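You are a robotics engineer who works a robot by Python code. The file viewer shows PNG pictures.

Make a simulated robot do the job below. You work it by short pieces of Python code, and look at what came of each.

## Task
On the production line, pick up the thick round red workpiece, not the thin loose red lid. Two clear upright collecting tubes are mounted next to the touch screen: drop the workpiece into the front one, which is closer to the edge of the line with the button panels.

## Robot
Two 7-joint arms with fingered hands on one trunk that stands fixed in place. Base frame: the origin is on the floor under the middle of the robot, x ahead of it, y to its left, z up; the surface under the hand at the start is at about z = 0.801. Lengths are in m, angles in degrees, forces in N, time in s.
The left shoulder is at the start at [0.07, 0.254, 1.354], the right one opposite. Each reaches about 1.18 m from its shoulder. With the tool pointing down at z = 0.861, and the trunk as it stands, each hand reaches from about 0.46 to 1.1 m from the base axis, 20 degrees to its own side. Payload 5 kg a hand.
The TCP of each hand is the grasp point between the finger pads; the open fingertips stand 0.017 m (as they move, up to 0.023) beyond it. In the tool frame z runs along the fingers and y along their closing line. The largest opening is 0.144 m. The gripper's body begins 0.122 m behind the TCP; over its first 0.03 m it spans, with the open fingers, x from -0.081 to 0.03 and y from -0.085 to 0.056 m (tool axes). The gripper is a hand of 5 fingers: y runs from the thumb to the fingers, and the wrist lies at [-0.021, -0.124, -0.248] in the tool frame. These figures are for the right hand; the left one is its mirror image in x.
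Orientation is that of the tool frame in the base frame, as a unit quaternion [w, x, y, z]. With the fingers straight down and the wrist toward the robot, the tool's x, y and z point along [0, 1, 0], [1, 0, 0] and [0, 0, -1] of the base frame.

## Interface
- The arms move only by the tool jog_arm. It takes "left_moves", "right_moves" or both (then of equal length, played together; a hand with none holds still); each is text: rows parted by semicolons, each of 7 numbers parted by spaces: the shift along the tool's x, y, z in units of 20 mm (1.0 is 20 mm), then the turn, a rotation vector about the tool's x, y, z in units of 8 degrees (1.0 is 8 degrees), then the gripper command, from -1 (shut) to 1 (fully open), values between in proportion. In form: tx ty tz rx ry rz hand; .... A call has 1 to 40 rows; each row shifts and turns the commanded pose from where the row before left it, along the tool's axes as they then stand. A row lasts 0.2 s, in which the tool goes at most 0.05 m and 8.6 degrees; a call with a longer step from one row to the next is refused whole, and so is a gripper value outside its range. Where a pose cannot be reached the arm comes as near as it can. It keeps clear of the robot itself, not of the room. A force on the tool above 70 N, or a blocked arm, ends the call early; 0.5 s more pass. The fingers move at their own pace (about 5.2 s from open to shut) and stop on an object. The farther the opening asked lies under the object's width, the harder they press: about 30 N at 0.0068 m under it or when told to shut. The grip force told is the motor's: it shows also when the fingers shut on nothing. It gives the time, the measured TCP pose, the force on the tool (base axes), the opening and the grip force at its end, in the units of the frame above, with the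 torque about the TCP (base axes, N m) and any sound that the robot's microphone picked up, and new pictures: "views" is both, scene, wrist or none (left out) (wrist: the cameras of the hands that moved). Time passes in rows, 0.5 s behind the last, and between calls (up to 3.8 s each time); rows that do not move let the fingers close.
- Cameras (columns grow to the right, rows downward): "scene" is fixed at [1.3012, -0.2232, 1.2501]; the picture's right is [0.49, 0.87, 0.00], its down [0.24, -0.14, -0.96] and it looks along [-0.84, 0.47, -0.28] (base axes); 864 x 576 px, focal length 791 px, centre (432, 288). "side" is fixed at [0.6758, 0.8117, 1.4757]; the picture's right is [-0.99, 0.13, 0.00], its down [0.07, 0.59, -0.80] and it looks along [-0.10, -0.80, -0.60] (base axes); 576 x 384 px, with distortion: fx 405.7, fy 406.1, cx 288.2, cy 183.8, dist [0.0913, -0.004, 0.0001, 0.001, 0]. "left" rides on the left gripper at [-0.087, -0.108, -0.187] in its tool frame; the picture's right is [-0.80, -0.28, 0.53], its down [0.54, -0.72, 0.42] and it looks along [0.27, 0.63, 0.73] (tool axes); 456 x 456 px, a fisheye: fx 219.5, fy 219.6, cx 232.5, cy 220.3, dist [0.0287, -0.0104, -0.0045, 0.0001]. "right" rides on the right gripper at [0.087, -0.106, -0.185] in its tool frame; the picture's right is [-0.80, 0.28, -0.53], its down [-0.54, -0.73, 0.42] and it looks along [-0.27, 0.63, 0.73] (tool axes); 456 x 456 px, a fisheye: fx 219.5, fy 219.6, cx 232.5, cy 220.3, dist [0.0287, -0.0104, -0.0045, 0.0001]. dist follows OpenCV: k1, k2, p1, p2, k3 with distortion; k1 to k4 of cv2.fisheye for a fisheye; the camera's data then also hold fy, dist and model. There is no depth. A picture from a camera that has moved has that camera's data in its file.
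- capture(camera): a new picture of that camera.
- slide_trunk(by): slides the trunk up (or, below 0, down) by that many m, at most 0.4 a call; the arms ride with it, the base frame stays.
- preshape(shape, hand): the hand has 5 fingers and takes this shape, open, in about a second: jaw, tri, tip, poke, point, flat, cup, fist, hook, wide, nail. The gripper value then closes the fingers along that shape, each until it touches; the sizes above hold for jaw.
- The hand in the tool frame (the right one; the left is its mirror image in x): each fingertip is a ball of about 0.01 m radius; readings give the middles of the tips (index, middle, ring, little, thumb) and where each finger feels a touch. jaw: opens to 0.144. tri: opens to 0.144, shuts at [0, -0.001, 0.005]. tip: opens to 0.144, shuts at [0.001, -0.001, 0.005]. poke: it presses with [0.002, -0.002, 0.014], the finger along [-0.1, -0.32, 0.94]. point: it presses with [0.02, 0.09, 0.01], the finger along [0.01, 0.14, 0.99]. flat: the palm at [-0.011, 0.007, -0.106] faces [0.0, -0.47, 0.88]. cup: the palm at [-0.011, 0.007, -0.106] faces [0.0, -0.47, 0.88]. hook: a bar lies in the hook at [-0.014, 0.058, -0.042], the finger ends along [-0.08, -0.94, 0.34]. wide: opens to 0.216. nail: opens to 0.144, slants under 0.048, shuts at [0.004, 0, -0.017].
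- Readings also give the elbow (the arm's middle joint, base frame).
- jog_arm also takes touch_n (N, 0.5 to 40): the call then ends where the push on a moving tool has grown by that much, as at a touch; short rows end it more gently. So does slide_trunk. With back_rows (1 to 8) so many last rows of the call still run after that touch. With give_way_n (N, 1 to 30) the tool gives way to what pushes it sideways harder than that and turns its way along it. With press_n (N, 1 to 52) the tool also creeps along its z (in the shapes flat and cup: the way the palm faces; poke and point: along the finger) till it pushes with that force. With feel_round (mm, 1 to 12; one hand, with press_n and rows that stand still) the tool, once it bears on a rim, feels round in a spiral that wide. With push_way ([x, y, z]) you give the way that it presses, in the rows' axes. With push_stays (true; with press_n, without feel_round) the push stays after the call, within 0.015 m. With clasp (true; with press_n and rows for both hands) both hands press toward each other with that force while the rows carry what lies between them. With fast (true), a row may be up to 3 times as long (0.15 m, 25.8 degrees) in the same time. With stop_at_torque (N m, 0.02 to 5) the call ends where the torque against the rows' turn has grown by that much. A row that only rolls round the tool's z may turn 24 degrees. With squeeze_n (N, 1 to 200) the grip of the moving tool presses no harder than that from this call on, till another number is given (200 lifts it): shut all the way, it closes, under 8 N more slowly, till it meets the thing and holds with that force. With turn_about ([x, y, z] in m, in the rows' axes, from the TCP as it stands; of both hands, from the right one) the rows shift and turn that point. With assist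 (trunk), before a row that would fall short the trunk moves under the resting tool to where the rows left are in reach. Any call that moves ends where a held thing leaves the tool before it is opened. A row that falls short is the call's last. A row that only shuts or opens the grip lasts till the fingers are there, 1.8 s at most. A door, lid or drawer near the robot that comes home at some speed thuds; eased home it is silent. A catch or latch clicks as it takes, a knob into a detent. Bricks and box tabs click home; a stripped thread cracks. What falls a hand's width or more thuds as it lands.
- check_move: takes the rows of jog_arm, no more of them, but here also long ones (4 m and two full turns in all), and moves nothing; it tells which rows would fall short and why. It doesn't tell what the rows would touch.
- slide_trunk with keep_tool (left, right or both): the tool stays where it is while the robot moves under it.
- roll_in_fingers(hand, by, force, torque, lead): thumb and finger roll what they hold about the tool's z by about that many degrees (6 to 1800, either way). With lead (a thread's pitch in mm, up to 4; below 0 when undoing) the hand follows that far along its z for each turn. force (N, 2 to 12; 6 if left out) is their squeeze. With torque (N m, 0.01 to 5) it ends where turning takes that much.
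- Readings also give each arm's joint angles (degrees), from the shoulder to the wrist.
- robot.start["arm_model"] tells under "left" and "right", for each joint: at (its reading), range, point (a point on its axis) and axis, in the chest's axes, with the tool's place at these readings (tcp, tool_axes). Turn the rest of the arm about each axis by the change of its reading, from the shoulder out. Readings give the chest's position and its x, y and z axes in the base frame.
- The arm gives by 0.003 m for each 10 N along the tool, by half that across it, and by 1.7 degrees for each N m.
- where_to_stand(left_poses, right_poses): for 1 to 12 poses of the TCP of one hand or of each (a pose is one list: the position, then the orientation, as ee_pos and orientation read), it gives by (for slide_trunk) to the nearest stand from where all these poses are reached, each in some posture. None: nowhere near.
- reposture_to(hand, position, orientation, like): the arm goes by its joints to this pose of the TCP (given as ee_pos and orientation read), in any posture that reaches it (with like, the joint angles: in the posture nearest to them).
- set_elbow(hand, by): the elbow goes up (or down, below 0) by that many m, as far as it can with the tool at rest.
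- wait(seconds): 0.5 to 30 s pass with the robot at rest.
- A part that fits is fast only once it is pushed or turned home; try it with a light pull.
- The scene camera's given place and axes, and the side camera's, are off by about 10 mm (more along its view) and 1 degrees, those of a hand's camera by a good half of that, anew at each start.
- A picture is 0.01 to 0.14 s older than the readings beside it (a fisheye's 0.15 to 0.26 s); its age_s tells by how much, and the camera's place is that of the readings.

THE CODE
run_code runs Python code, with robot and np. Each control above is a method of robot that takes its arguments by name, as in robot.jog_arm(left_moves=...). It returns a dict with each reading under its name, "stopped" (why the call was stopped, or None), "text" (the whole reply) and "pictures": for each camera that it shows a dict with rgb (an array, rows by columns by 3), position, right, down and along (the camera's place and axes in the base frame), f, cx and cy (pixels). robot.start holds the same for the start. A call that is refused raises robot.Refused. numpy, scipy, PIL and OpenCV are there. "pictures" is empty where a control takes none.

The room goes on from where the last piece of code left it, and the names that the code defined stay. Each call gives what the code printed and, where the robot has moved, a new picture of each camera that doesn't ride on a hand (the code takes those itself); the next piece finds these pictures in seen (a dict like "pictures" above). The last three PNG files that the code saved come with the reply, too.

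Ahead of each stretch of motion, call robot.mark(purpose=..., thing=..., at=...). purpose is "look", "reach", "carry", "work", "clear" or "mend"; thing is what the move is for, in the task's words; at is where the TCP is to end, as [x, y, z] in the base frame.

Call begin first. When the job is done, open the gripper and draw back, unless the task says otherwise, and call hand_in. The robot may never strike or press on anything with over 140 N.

Request:
begin()

```text
The code runs in /workdir/runs/start0.
clock: 0.0
left_ee_pos: [0.4796, 0.4361, 1.1489]
left_orientation: [0.0, 0.707, 0.707, -0.001]
left_force: [-0.9, -0.8, 0.0]
left_moment: [0.02, 0.01, 0.02]
left_opening: 0.1438
left_grip_force: 0.1
left_shape: jaw
left_fingertips: [[-0.0087, 0.0808, 0.0055], [0.0161, 0.0824, 0.0066], [0.0394, 0.0825, 0.0005], [0.0614, 0.0799, -0.0255], [-0.0004, -0.0823, 0.0027]]
left_joint angles: [-5.1, 60.5, 30.5, 144.1, 64.9, -98.5, 34.3]
left_elbow: [0.0806, 0.6708, 1.1356]
right_ee_pos: [0.8519, -0.05, 1.2147]
right_orientation: [0.0, 0.707, 0.707, -0.001]
right_force: [-0.6, -0.4, -0.5]
right_moment: [0.01, 0.01, -0.01]
right_opening: 0.1438
right_grip_force: 0.1
right_shape: jaw
right_fingertips: [[0.0087, 0.0805, 0.0049], [-0.0158, 0.0821, 0.0054], [-0.0383, 0.0829, -0.0002], [-0.0612, 0.0799, -0.0261], [0.0006, -0.0838, 0.0034]]
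right_joint angles: [67.5, 13.6, -40.8, 90.2, 30.0, -104.6, 41.1]
right_elbow: [0.5052, -0.3425, 1.2038]
trunk travel left (down, up): [-0.452, 0.488]
chest position: [0.0064, 0.0028, 1.3533]
chest axes: [[1.0, 0.0004, -0.0049], [-0.0004, 1.0, -0.002], [0.0049, 0.002, 1.0]]
at 0 s; pictures: scene, side
```

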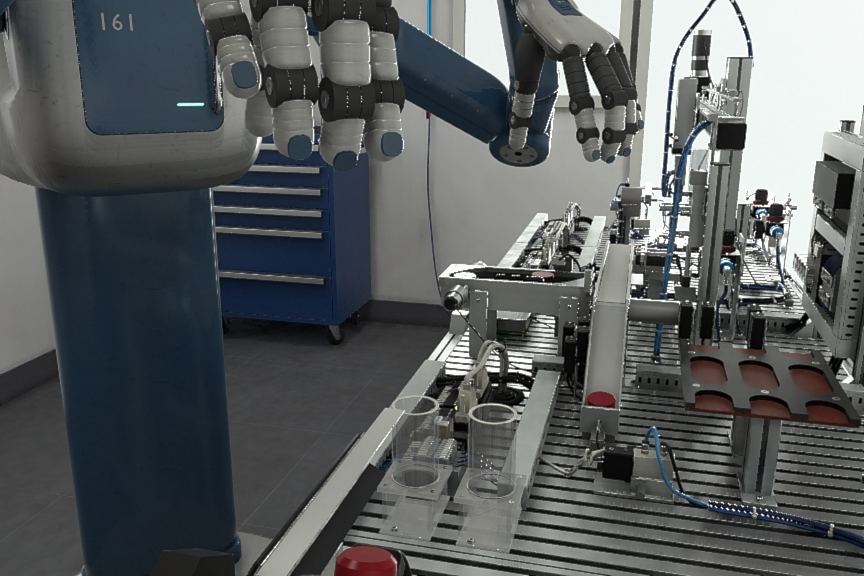

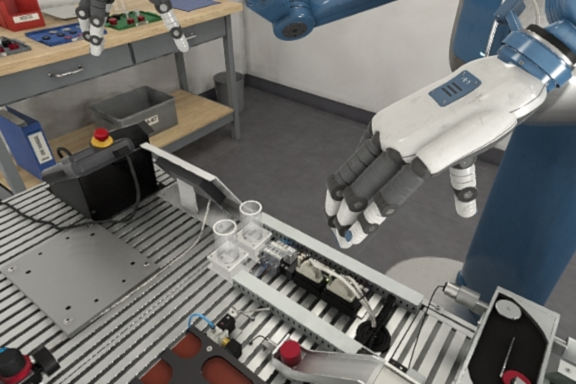

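```python
from PIL import Image
import cv2
print(robot.start.keys())
P={}
for c in ['scene','side','left','right']:
    r=robot.capture(camera=c)
    p=r['pictures'][c]; P[c]=p
    print(c,{k:v for k,v in p.items() if k!='rgb'})
def save(p,name,box=None,s=2):
    im=Image.fromarray(np.asarray(p['rgb']).astype(np.uint8))
    if box: im=im.crop(box)
    im=im.resize((int(im.width*s),int(im.height*s)),Image.LANCZOS); im.save(name)
save(P['left'],'l.png');save(P['right'],'r.png');save(P['side'],'s.png',s=2.5)
print(robot.start['arm_model'])
```

```text
dict_keys(['stopped', 'text', 'clock', 'left_ee_pos', 'left_orientation', 'left_force', 'left_moment', 'left_opening', 'left_grip_force', 'left_shape', 'left_fingertips', 'left_joint angles', 'left_elbow', 'right_ee_pos', 'right_orientation', 'right_force', 'right_moment', 'right_opening', 'right_grip_force', 'right_shape', 'right_fingertips', 'right_joint angles', 'right_elbow', 'trunk travel left (down, up)', 'chest position', 'chest axes', 'pictures', 'arm_model'])
scene {'position': array([ 1.3012, -0.2232,  1.2501]), 'right': array([0.4917, 0.8708, 0.    ]), 'down': array([ 0.2416, -0.1364, -0.9607]), 'along': array([-0.8366,  0.4724, -0.2774]), 'f': 791.3, 'cx': 432.0, 'cy': 288.0, 'age_s': 0.044}
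side {'position': array([0.6758, 0.8117, 1.4757]), 'right': array([-0.9921,  0.1254,  0.    ]), 'down': array([ 0.0748,  0.5915, -0.8028]), 'along': array([-0.1007, -0.7965, -0.5962]), 'f': 405.7, 'cx': 288.2, 'cy': 183.8, 'fy': 406.1, 'dist': array([ 0.0913, -0.004 ,  0.0001,  0.001 ,  0.    ]), 'model': 'radial', 'age_s': 0.033}
left {'position': array([0.3724, 0.349 , 1.3378]), 'right': array([-0.2839, -0.7966, -0.5337]), 'down': array([-0.7273,  0.5416, -0.4215]), 'along': array([ 0.6248,  0.2685, -0.7332]), 'f': 219.5, 'cx': 232.5, 'cy': 220.3, 'fy': 219.6, 'dist': array([ 0.0287, -0.0104, -0.0045,  0.0001]), 'model': 'fisheye', 'age_s': 0.241}
right {'position': array([0.7467, 0.037 , 1.3992]), 'right': array([ 0.2852, -0.7959,  0.534 ]), 'down': array([-0.7259, -0.5432, -0.4219]), 'along': array([ 0.6259, -0.2673, -0.7326]), 'f': 219.5, 'cx': 232.5, 'cy': 220.3, 'fy': 219.6, 'dist': array([ 0.0287, -0.0104, -0.0045,  0.0001]), 'model': 'fisheye', 'age_s': 0.195}
{'left': {'at': [-5.09, 60.48, 30.49, 144.1, 64.87, -98.46, 34.34], 'range': [[-66.0, 170.0], [-23.0, 147.0], [-147.0, 147.0], [2.0, 144.0], [-164.0, 164.0], [-115.0, 115.0], [-172.0, 172.0]], 'point': [[0.0634, 0.169, 0.0011], [0.0634, 0.2511, 0.0012], [0.0576, 0.3734, -0.0674], [0.0755, 0.6675, -0.2148], [0.1774, 0.6152, -0.1298], [0.3415, 0.4509, 0.0501], [0.375, 0.451, 0.0065]], 'axis': [[0.0, -1.0, -0.002], [0.9965, 0.0002, -0.0838], [0.0413, -0.8711, 0.4893], [0.4427, -0.4231, -0.7906], [-0.5587, 0.5595, -0.6122], [-0.447, -0.8249, -0.346], [-0.6088, -0.0029, 0.7933]], 'slides': [False, False, False, False, False, False, False], 'tcp': [0.468, 0.4304, -0.1971], 'tool_axes': [[-0.0006, 1.0, 0.0031], [1.0, 0.0006, 0.0088], [0.0088, 0.0031, -1.0]]}, 'right': {'at': [67.49, 13.59, -40.8, 90.23, 29.99, -104.61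, 41.12], 'range': [[-66.0, 170.0], [-23.0, 147.0], [-147.0, 147.0], [2.0, 144.0], [-164.0, 164.0], [-115.0, 115.0], [-172.0, 172.0]], 'point': [[0.0634, -0.1743, 0.0004], [0.0634, -0.2564, 0.0003], [0.1897, -0.2893, -0.0514], [0.4995, -0.3437, -0.1494], [0.5899, -0.2641, -0.0731], [0.7147, -0.0777, 0.1165], [0.7482, -0.0775, 0.0729]], 'axis': [[0.0, -1.0, -0.002], [-0.3783, 0.0018, -0.9257], [0.8997, -0.2343, -0.3682], [0.0825, -0.7371, 0.6707], [0.4249, 0.6348, 0.6454], [0.522, -0.7542, 0.3983], [0.6085, 0.0022, -0.7935]], 'slides': [False, False, False, False, False, False, False], 'tcp': [0.8411, -0.0557, -0.1306], 'tool_axes': [[-0.0003, 1.0, 0.0025], [1.0, 0.0003, 0.0085], [0.0085, 0.0025, -1.0]]}}
at 0 s; pictures: l.png, r.png, s.png
```

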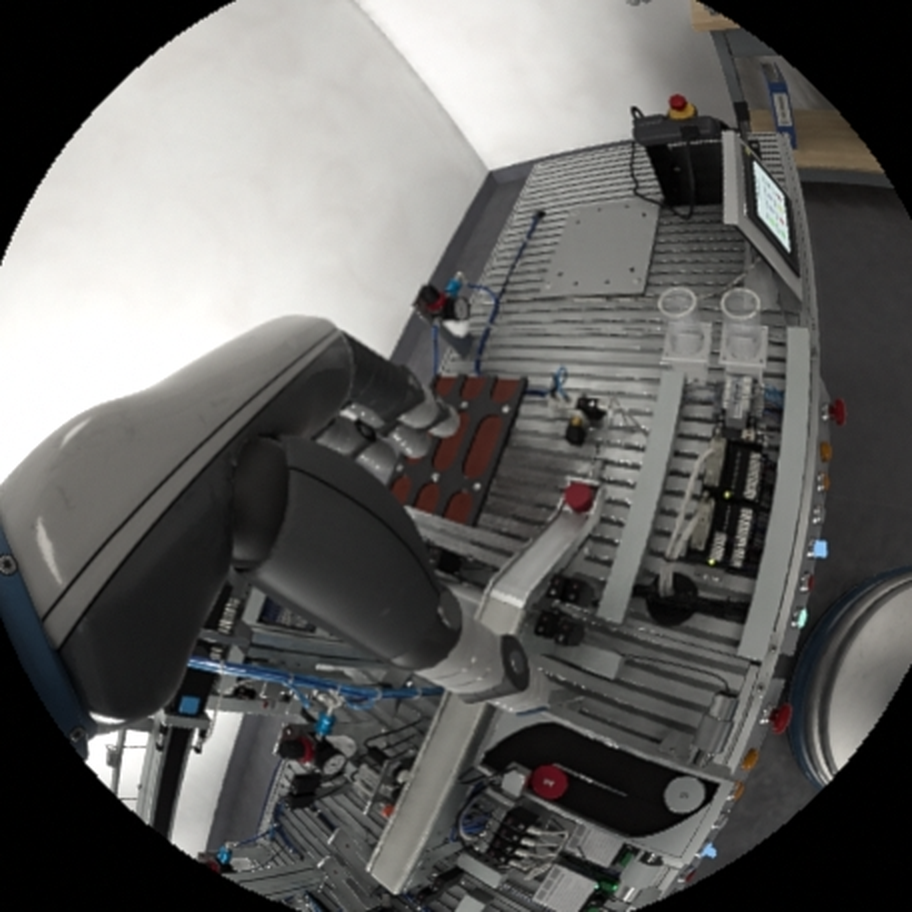

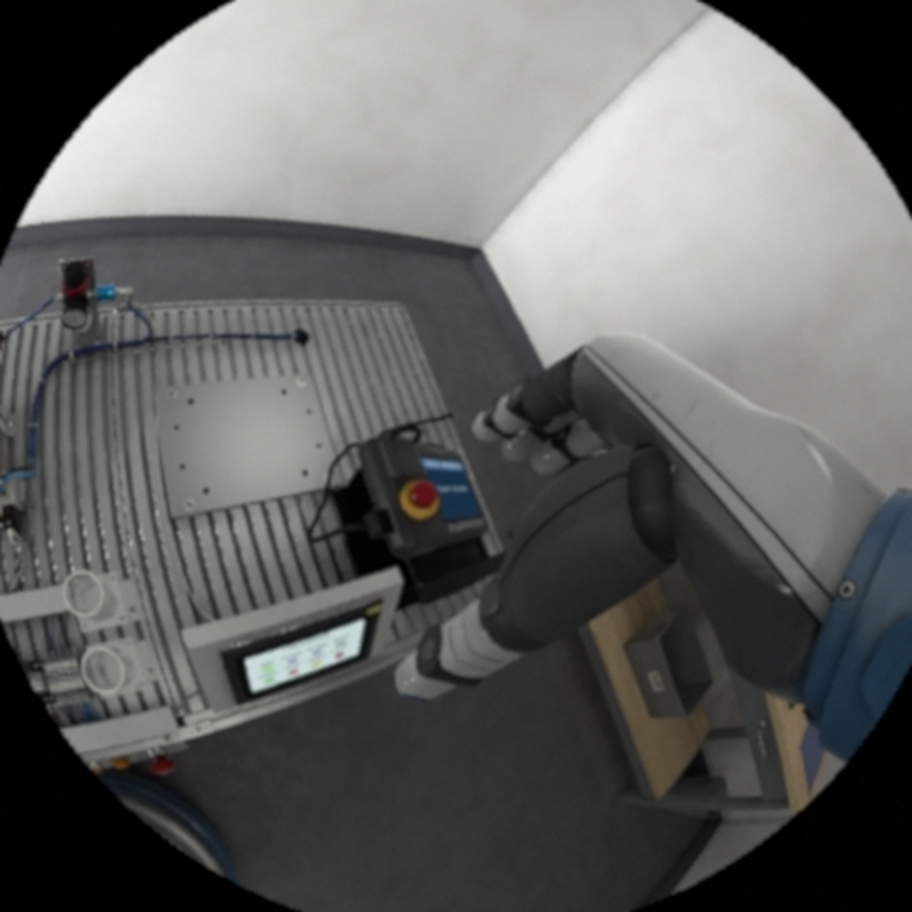

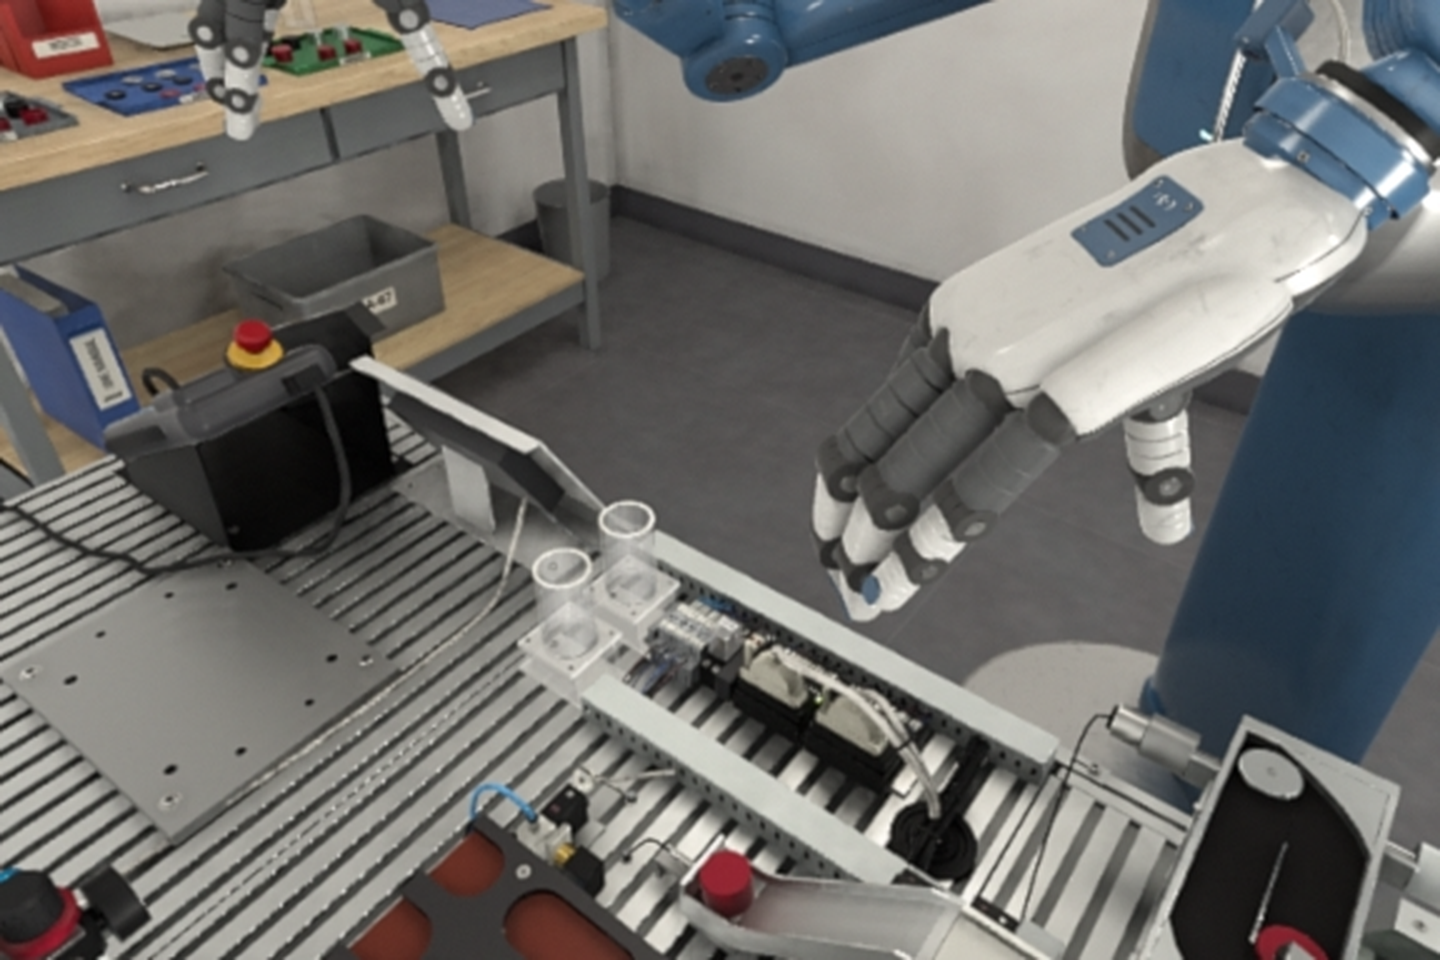

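```python
save(P['scene'],'a.png',box=(560,350,660,450),s=9)
save(P['side'],'b.png',box=(250,314,350,384),s=10)
save(P['left'],'c.png',box=(255,215,325,285),s=12)
```

```text
at 0 s; pictures: a.png, b.png, c.png
```

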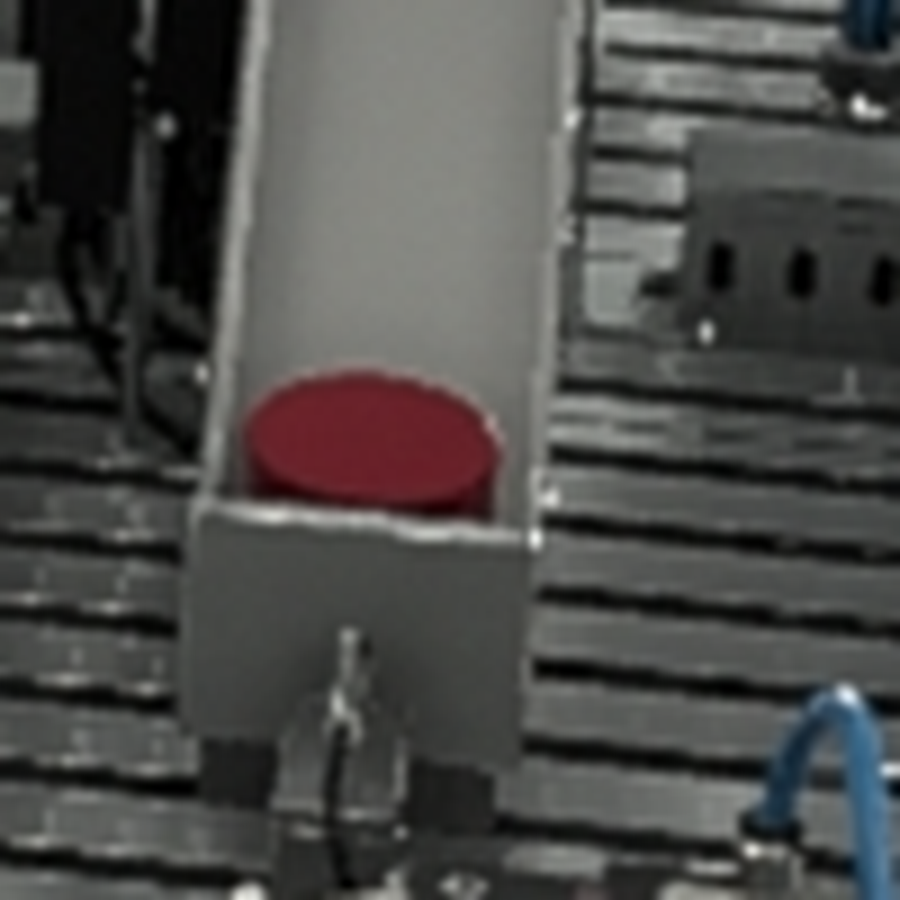

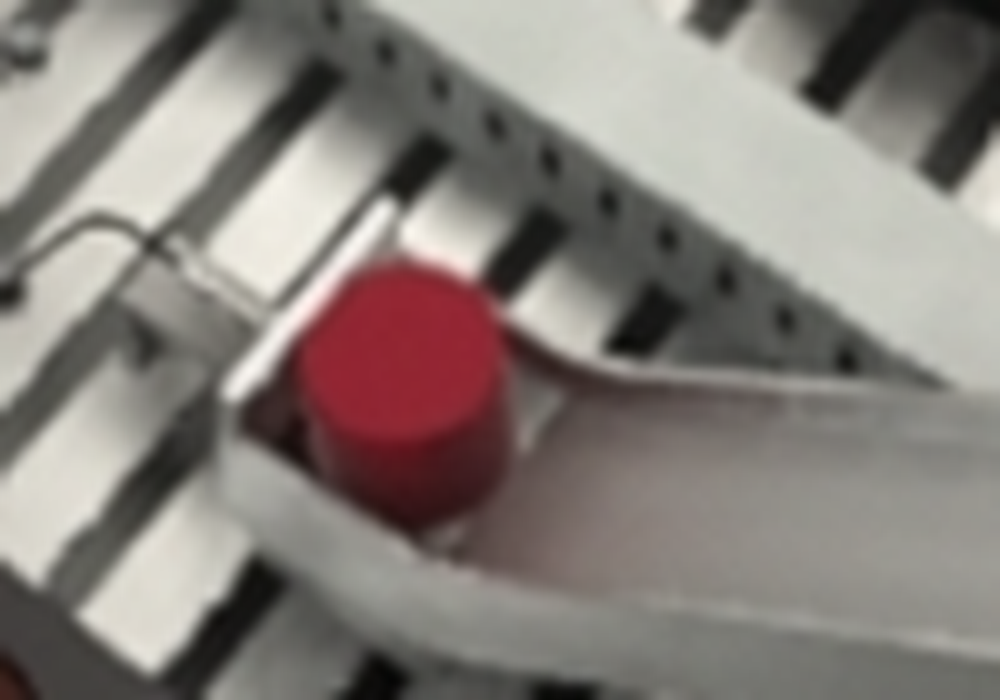

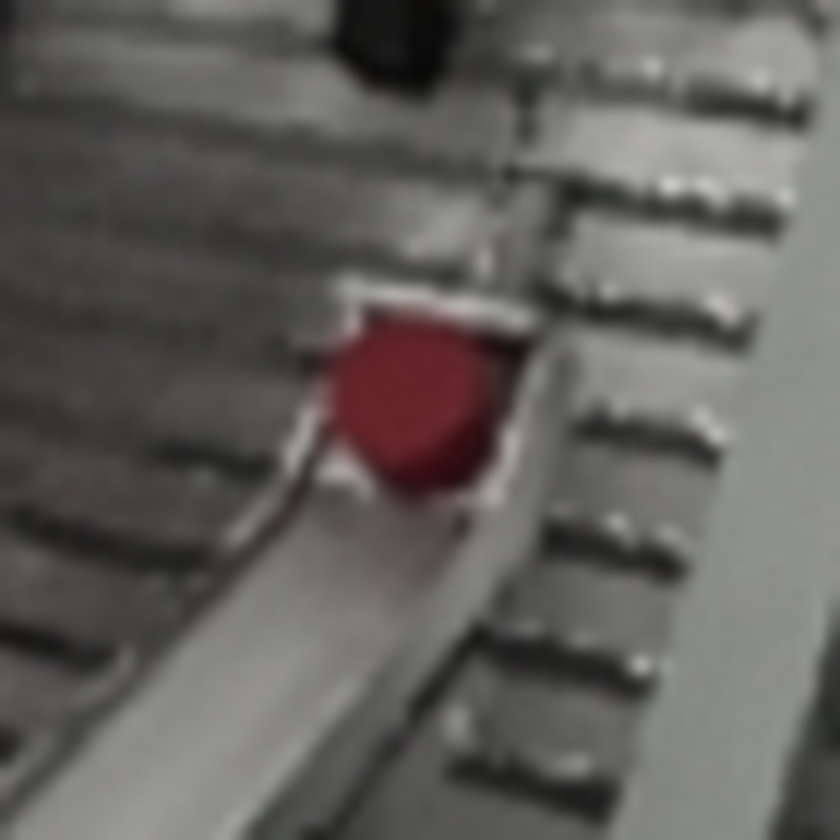

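```python
save(P['scene'],'a.png',box=(360,370,560,570),s=5)
save(P['side'],'b.png',box=(195,190,285,290),s=10)
im1=Image.fromarray(P['left']['rgb']).crop((320,130,400,210)).resize((800,800),Image.LANCZOS)
im2=Image.fromarray(P['right']['rgb']).crop((15,275,95,355)).resize((800,800),Image.LANCZOS)
im=Image.new('RGB',(1600,800));im.paste(im1,(0,0));im.paste(im2,(800,0));im.save('c.png')
```

```text
at 0 s; pictures: a.png, b.png, c.png
```

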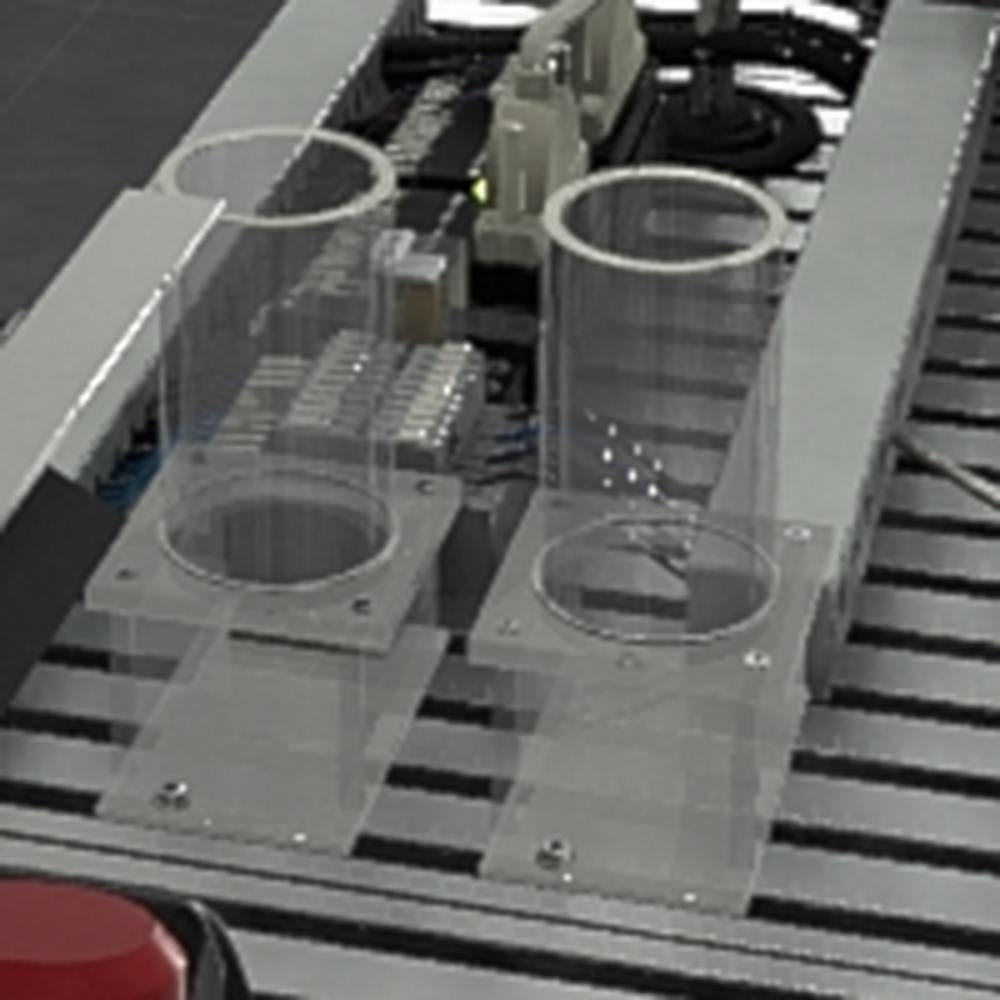

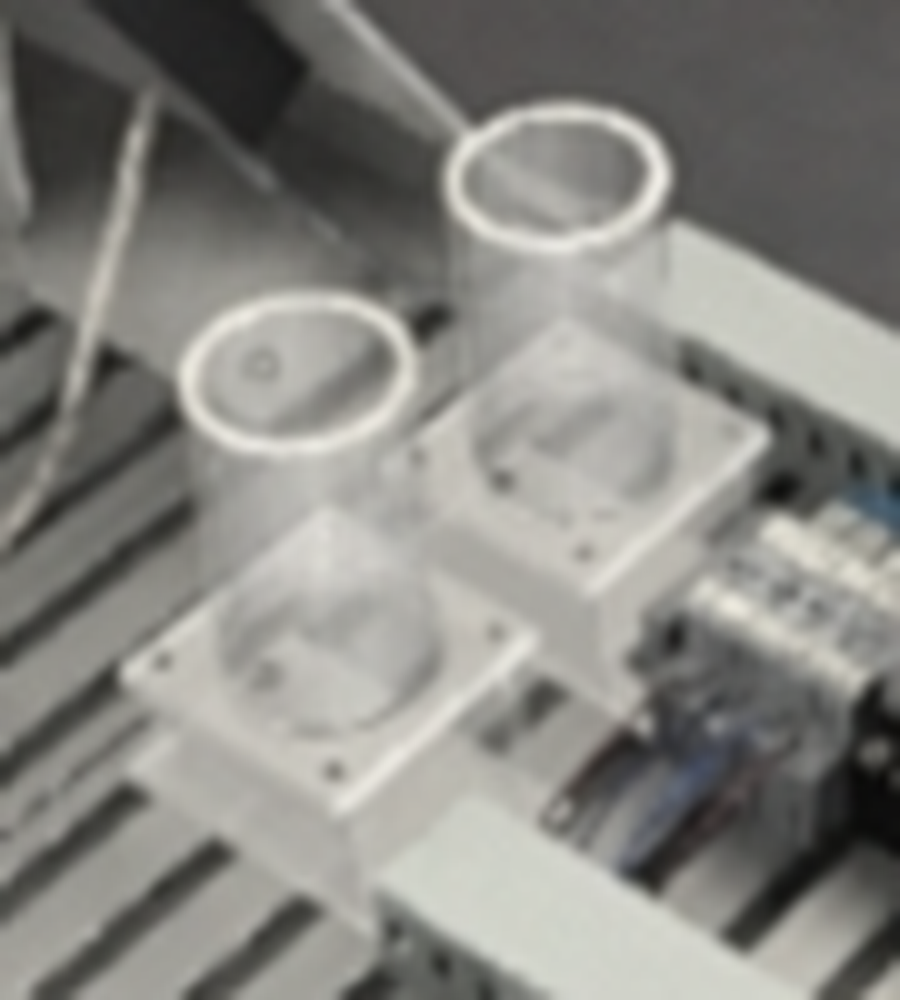

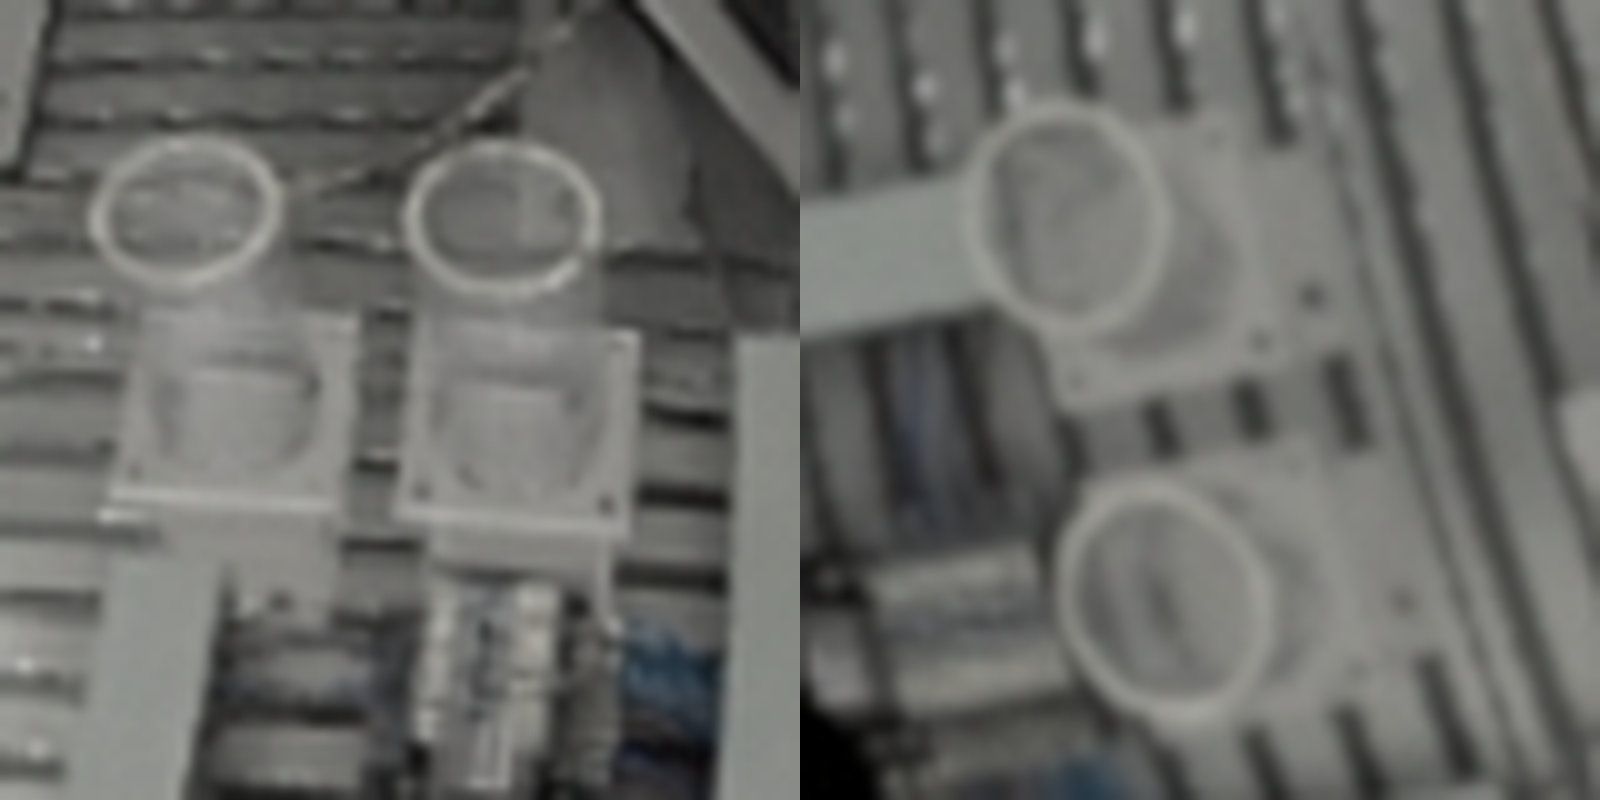

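```python
from scipy.spatial.transform import Rotation as Rot
from scipy.optimize import least_squares
def Rc(p): return np.array([p['right'],p['down'],p['along']])
def proj(p,X):
    X=np.atleast_2d(X); c=(X-p['position'])@Rc(p).T
    fx=p['f'];fy=p.get('fy',fx)
    m=p.get('model')
    if m=='fisheye':
        r=np.hypot(c[:,0],c[:,1]); th=np.arctan2(r,c[:,2]); k=p['dist']
        td=th*(1+k[0]*th**2+k[1]*th**4+k[2]*th**6+k[3]*th**8)
        x=c[:,0]/r*td;y=c[:,1]/r*td
    else:
        x=c[:,0]/c[:,2];y=c[:,1]/c[:,2]
        if m=='radial':
            k1,k2,p1,p2,k3=p['dist'];r2=x*x+y*y;g=1+k1*r2+k2*r2**2+k3*r2**3
            x,y=x*g+2*p1*x*y+p2*(r2+2*x*x),y*g+p1*(r2+2*y*y)+2*p2*x*y
    return np.stack([fx*x+p['cx'],fy*y+p['cy']],1)
def ray(p,uv):
    K=np.array([[p['f'],0,p['cx']],[0,p.get('fy',p['f']),p['cy']],[0,0,1]])
    a=np.array([[uv]],float); m=p.get('model')
    if m=='fisheye': n=cv2.fisheye.undistortPoints(a,K,np.array(p['dist']))[0,0]
    elif m=='radial': n=cv2.undistortPoints(a,K,np.array(p['dist']))[0,0]
    else: n=((uv[0]-p['cx'])/p['f'],(uv[1]-p['cy'])/p['f'])
    d=np.array([n[0],n[1],1])@Rc(p); return d/np.linalg.norm(d)
def tri(obs,PP=None):
    PP=PP or P
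    A=np.zeros((3,3));b=np.zeros(3)
    for c,uv in obs.items():
        d=ray(PP[c],uv);M=np.eye(3)-np.outer(d,d);A+=M;b+=M@PP[c]['position']
    X=np.linalg.solve(A,b)
    return X,{c:np.round(proj(PP[c],X)[0]-uv,1) for c,uv in obs.items()}
def onz(p,uv,z):
    d=ray(p,uv);return p['position']+d*(z-p['position'][2])/d[2]
def px(o,s,x,y): return (o[0]+x/s-0.5,o[1]+y/s-0.5)
F={
'front':{'scene':px((360,370),5,279,177),'side':px((195,190),10,558,177),'left':px((320,130),10,503,218),'right':px((15,275),10,367,598)},
'back':{'scene':px((360,370),5,665,219),'side':px((195,190),10,299,372),'left':px((320,130),10,186,212),'right':px((15,275),10,268,216)},
'wp':{'scene':px((560,350),9,372,440),'side':px((250,314),10,403,352),'left':px((255,215),12,408,388)},
'endL':{'scene':px((560,350),9,200,505),'side':px((250,314),10,390,200),'left':px((255,215),12,545,318)},
'endR':{'scene':px((560,350),9,538,540),'side':px((250,314),10,230,398),'left':px((255,215),12,340,290)},
}
for k,o in F.items(): print(k,*tri(o))
save(P['scene'],'a.png',box=(340,180,864,576),s=3)
save(P['left'],'b.png',box=(200,30,456,330),s=4)
save(P['right'],'c.png',box=(0,110,270,400),s=4)
```

```text
front [0.66874932 0.12095935 0.9141994 ] {'scene': array([5.3, 7.1]), 'side': array([ 1.4, -4.3]), 'left': array([0.6, 0.6]), 'right': array([-1.2, -0.9])}
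back [0.72359825 0.17728287 0.91456798] {'scene': array([6.4, 7.2]), 'side': array([ 2. , -4.5]), 'left': array([1.2, 0.5]), 'right': array([-1.4, -1.7])}
wp [0.61792735 0.41624102 0.83996345] {'scene': array([8.2, 3.2]), 'side': array([ 3.1, -4.8]), 'left': array([0.8, 0.5])}
endL [0.61687054 0.3852511  0.83630299] {'scene': array([7.2, 3.5]), 'side': array([ 2.6, -4.7]), 'left': array([0.4, 0.6])}
endR [0.64796136 0.41950544 0.83697573] {'scene': array([8.3, 2.7]), 'side': array([ 3. , -4.5]), 'left': array([0.9, 0.5])}
at 0 s; pictures: a.png, b.png, c.png
```

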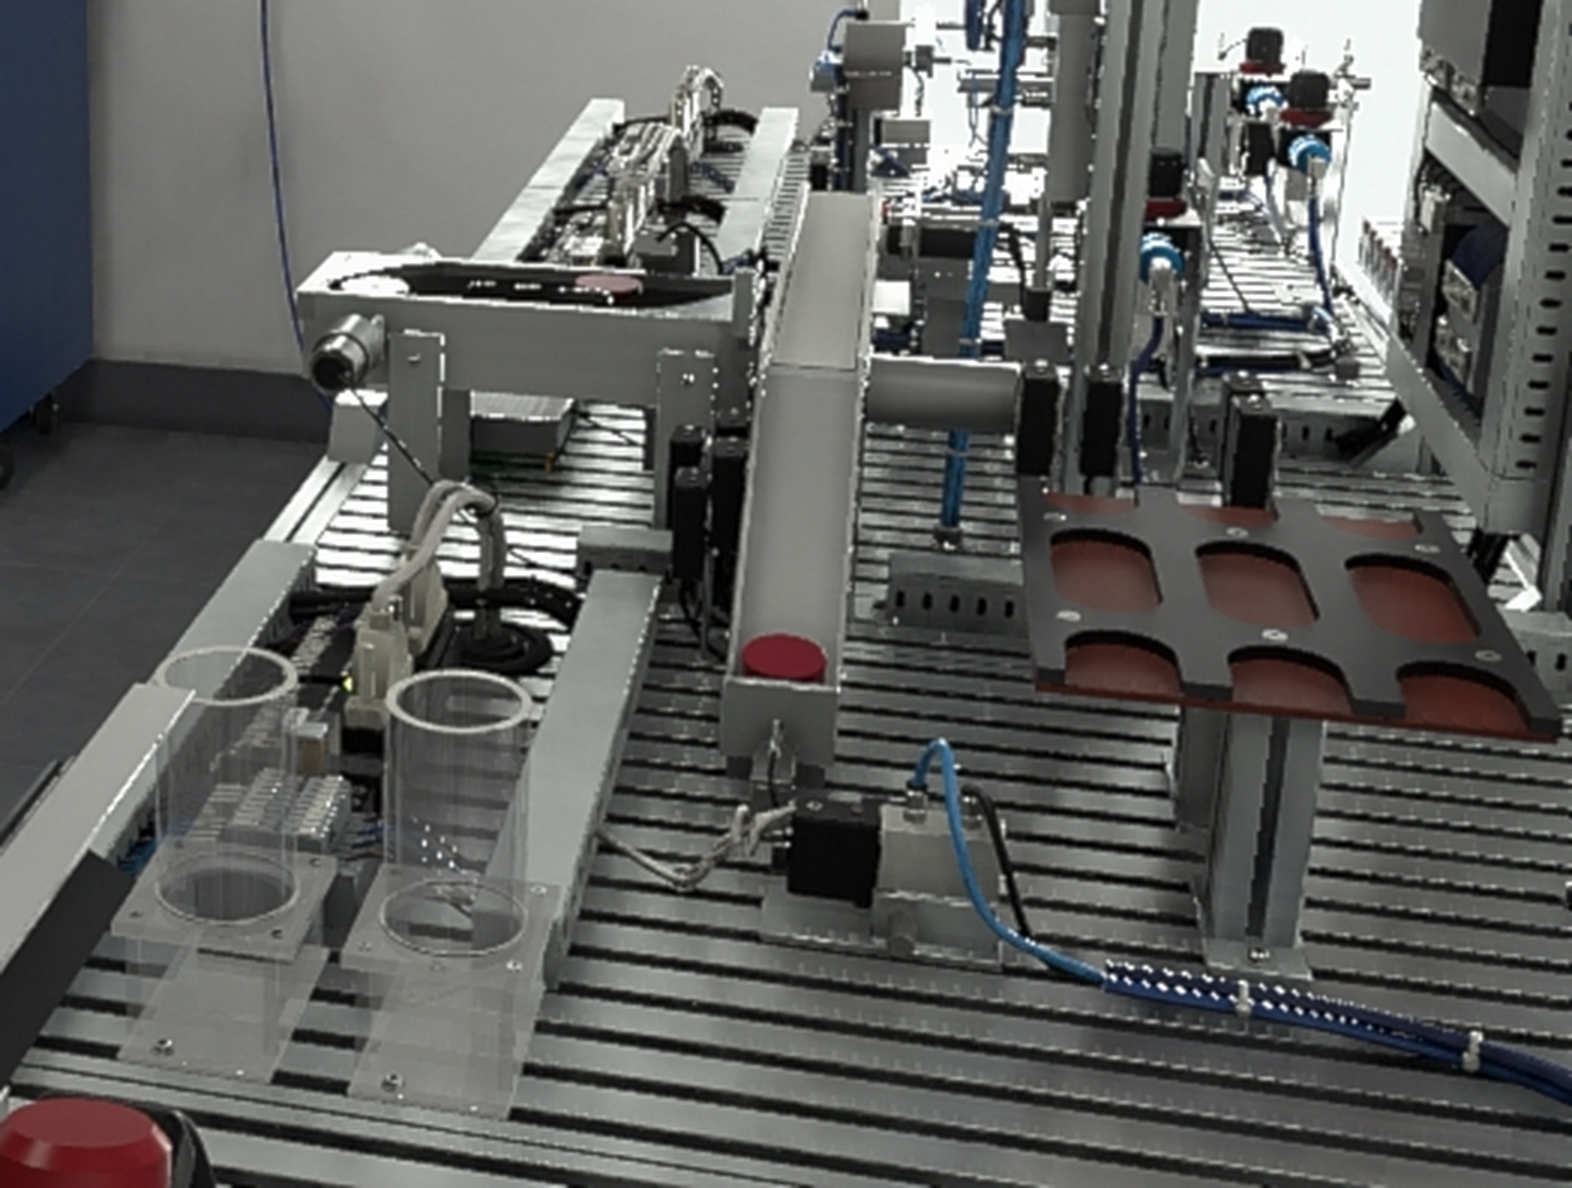

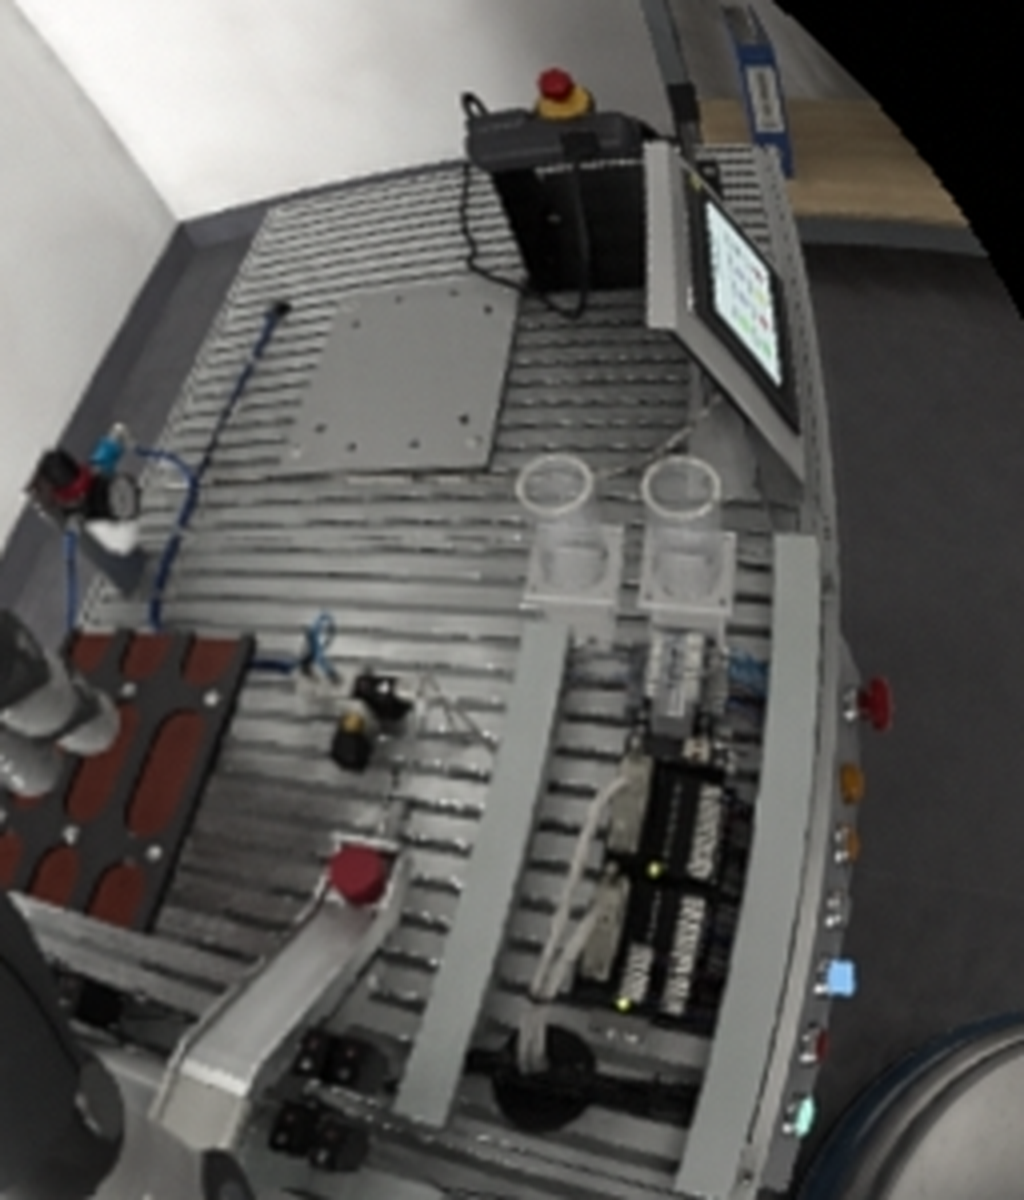

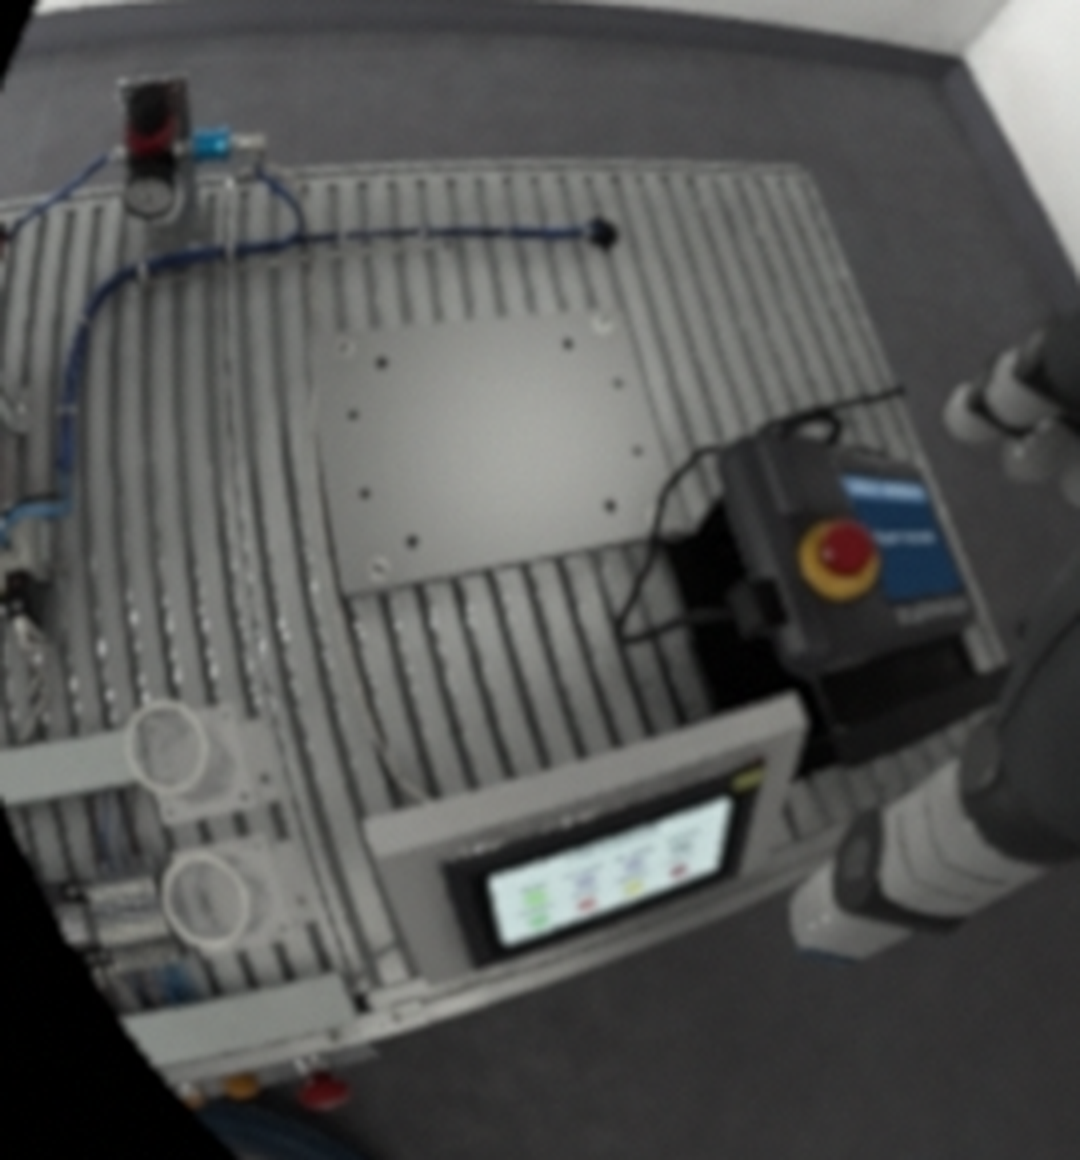

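```python
from scipy import ndimage as ndi
def blob(p,uv,sign,s=0.9,rad=1.5):
    g=np.asarray(p['rgb']).astype(float).mean(2)
    L=-sign*ndi.gaussian_laplace(g,s)
    xs=np.arange(-rad,rad+.01,.1);X,Y=np.meshgrid(xs+uv[0],xs+uv[1])
    V=ndi.map_coordinates(L,[Y,X],order=3);i=np.unravel_index(V.argmax(),V.shape)
    return (X[i],Y[i])
R_=[(381,362),(353,414),(364,493),(412,541),(567,344),(618,383),(637,451),(610,506)]
L_=[(320,428),(352,446),(414,443),(464,419),(355,324),(398,299),(454,293),(487,309)]
S_=[(170,769),(241,750),(309,702),(332,658),(70,680),(100,634),(169,595),(231,585)]
for i in range(8):
    F['h%d'%i]={'right':blob(P['right'],px((0,110),4,*R_[i]),-1),'left':blob(P['left'],px((200,30),4,*L_[i]),-1),'side':blob(P['side'],px((0,0),2.5,*S_[i]),-1)}
for i,(a,b) in enumerate([((1068,616),(211,697)),((1273,635),(128,690)),((1055,516),(153,852)),((1237,531),(70,833))]):
    F['t%d'%i]={'scene':px((340,180),3,*a),'left':blob(P['left'],px((200,30),4,*b),1,1.3)}
F['t0']['side']=px((0,0),2.5,523,872)
F['wl']={'scene':px((340,180),3,374,288),'side':px((0,0),2.5,1271,772),'left':px((0,0),2,684,795)}
# screws of tube plates
F['fs0']={'scene':px((360,370),5,425,486),'side':px((195,190),10,584,553),'left':px((320,130),10,421,490)}
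F['fs1']={'scene':px((360,370),5,198,457),'side':px((195,190),10,728,432),'left':px((320,130),10,606,501)}
F['fs2']={'scene':px((360,370),5,362,606),'side':px((195,190),10,417,458),'right':px((15,275),10,495,461)}
F['bs0']={'scene':px((360,370),5,797,533),'side':px((195,190),10,334,771),'left':px((320,130),10,133,472)}
F['bs1']={'scene':px((360,370),5,556,503),'side':px((195,190),10,494,632),'right':px((15,275),10,275,381)}
F['bs2']={'scene':px((360,370),5,756,659),'side':px((195,190),10,162,661),'right':px((15,275),10,412,135)}
for k,o in F.items(): print(k,*tri(o))
from PIL import ImageDraw
def q2R(q): return Rot.from_quat([q[1],q[2],q[3],q[0]]).as_matrix()
def overlay(p,pts,name,box,s,rads=None):
    im=Image.fromarray(p['rgb']).crop(box);im=im.resize((int(im.width*s),int(im.height*s)),Image.LANCZOS);d=ImageDraw.Draw(im)
    for i,uv in enumerate(proj(p,np.array(pts))):
        x=(uv[0]+.5-box[0])*s;y=(uv[1]+.5-box[1])*s
        r=1.5 if rads is None else rads*p['f']/np.linalg.norm(np.array(pts[i])-p['position'])*s
        d.ellipse((x-r,y-r,x+r,y+r),outline=(0,255,0))
    if name: im.save(name)
    return im
S0=robot.start
def tips(r,h): return np.array(r[h+'_ee_pos'])+np.array(r[h+'_fingertips'])@q2R(r[h+'_orientation']).T
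T=np.vstack([tips(S0,'left'),tips(S0,'right')])
overlay(P['scene'],T,'a.png',(190,0,680,200),3,0.01)
overlay(P['side'],T,'b.png',(50,0,576,270),3,0.01)
```

```text
front [0.66874932 0.12095935 0.9141994 ] {'scene': array([5.3, 7.1]), 'side': array([ 1.4, -4.3]), 'left': array([0.6, 0.6]), 'right': array([-1.2, -0.9])}
back [0.72359825 0.17728287 0.91456798] {'scene': array([6.4, 7.2]), 'side': array([ 2. , -4.5]), 'left': array([1.2, 0.5]), 'right': array([-1.4, -1.7])}
wp [0.61792735 0.41624102 0.83996345] {'scene': array([8.2, 3.2]), 'side': array([ 3.1, -4.8]), 'left': array([0.8, 0.5])}
endL [0.61687054 0.3852511  0.83630299] {'scene': array([7.2, 3.5]), 'side': array([ 2.6, -4.7]), 'left': array([0.4, 0.6])}
endR [0.64796136 0.41950544 0.83697573] {'scene': array([8.3, 2.7]), 'side': array([ 3. , -4.5]), 'left': array([0.9, 0.5])}
h0 [1.03714984 0.24539806 0.79515248] {'right': array([ 0.7, -3.2]), 'left': array([1.2, 1.7]), 'side': array([ 2. , -2.2])}
h1 [0.9884956  0.23528606 0.79603775] {'right': array([ 0.6, -3.1]), 'left': array([1.2, 1.7]), 'side': array([ 1.4, -2.2])}
h2 [0.94563034 0.19204067 0.79551162] {'right': array([ 0.5, -3.2]), 'left': array([1.2, 1.6]), 'side': array([ 1.4, -2. ])}
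h3 [0.93607855 0.14355708 0.79616104] {'right': array([ 0.6, -3. ]), 'left': array([1. , 1.8]), 'side': array([ 1.4, -2.2])}
h4 [1.14304562 0.13855697 0.79749143] {'right': array([ 0.7, -3. ]), 'left': array([1.2, 1.7]), 'side': array([ 1.7, -2. ])}
h5 [1.13950291 0.08577832 0.79710835] {'right': array([ 0.9, -3.1]), 'left': array([1. , 1.9]), 'side': array([ 2. , -2.3])}
h6 [1.09690989 0.04224747 0.79666797] {'right': array([ 0.8, -3. ]), 'left': array([0.9, 1.8]), 'side': array([ 1.9, -2. ])}
h7 [1.04395047 0.03731845 0.79728879] {'right': array([ 0.9, -2.9]), 'left': array([0.7, 1.9]), 'side': array([ 1.8, -2.1])}
t0 [0.74546814 0.43794073 0.90309908] {'scene': array([10.5,  1.8]), 'left': array([1.1, 0.9]), 'side': array([ 3.9, -5.3])}
t1 [0.79009128 0.48369    0.90850673] {'scene': array([ 4.8, -3.1]), 'left': array([2.1, 0.5])}
t2 [0.66359547 0.50907527 0.90747745] {'scene': array([ 4.1, -2.4]), 'left': array([2.2, 0.5])}
t3 [0.71150086 0.56052253 0.90787558] {'scene': array([ 4.2, -2.9]), 'left': array([2.2, 0.6])}
wl [0.26327916 0.43143603 0.91251762] {'scene': array([5. , 2.7]), 'side': array([ 3.4, -3.3]), 'left': array([ 2.3, -1.1])}
fs0 [0.66772232 0.15852913 0.8365569 ] {'scene': array([7.6, 5.6]), 'side': array([ 2. , -4.1]), 'left': array([0.2, 0.7])}
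fs1 [0.633265   0.12256845 0.8361059 ] {'scene': array([7.1, 6. ]), 'side': array([ 1.7, -4.2]), 'left': array([0.1, 0.8])}
fs2 [0.70256556 0.12165951 0.83489017] {'scene': array([6.1, 7.8]), 'side': array([ 2.5, -4. ]), 'right': array([-1. , -0.6])}
bs0 [0.72255232 0.21582456 0.83754524] {'scene': array([9.1, 5. ]), 'side': array([ 2.3, -4.4]), 'left': array([0.5, 0.9])}
bs1 [0.68666586 0.17726878 0.83435705] {'scene': array([6.3, 7.7]), 'side': array([ 2.9, -4.4]), 'right': array([-1. , -0.7])}
bs2 [0.75714369 0.17792468 0.83520029] {'scene': array([6.5, 8. ]), 'side': array([ 3.2, -4.2]), 'right': array([-1.1, -1. ])}
at 0 s; pictures: a.png, b.png
```

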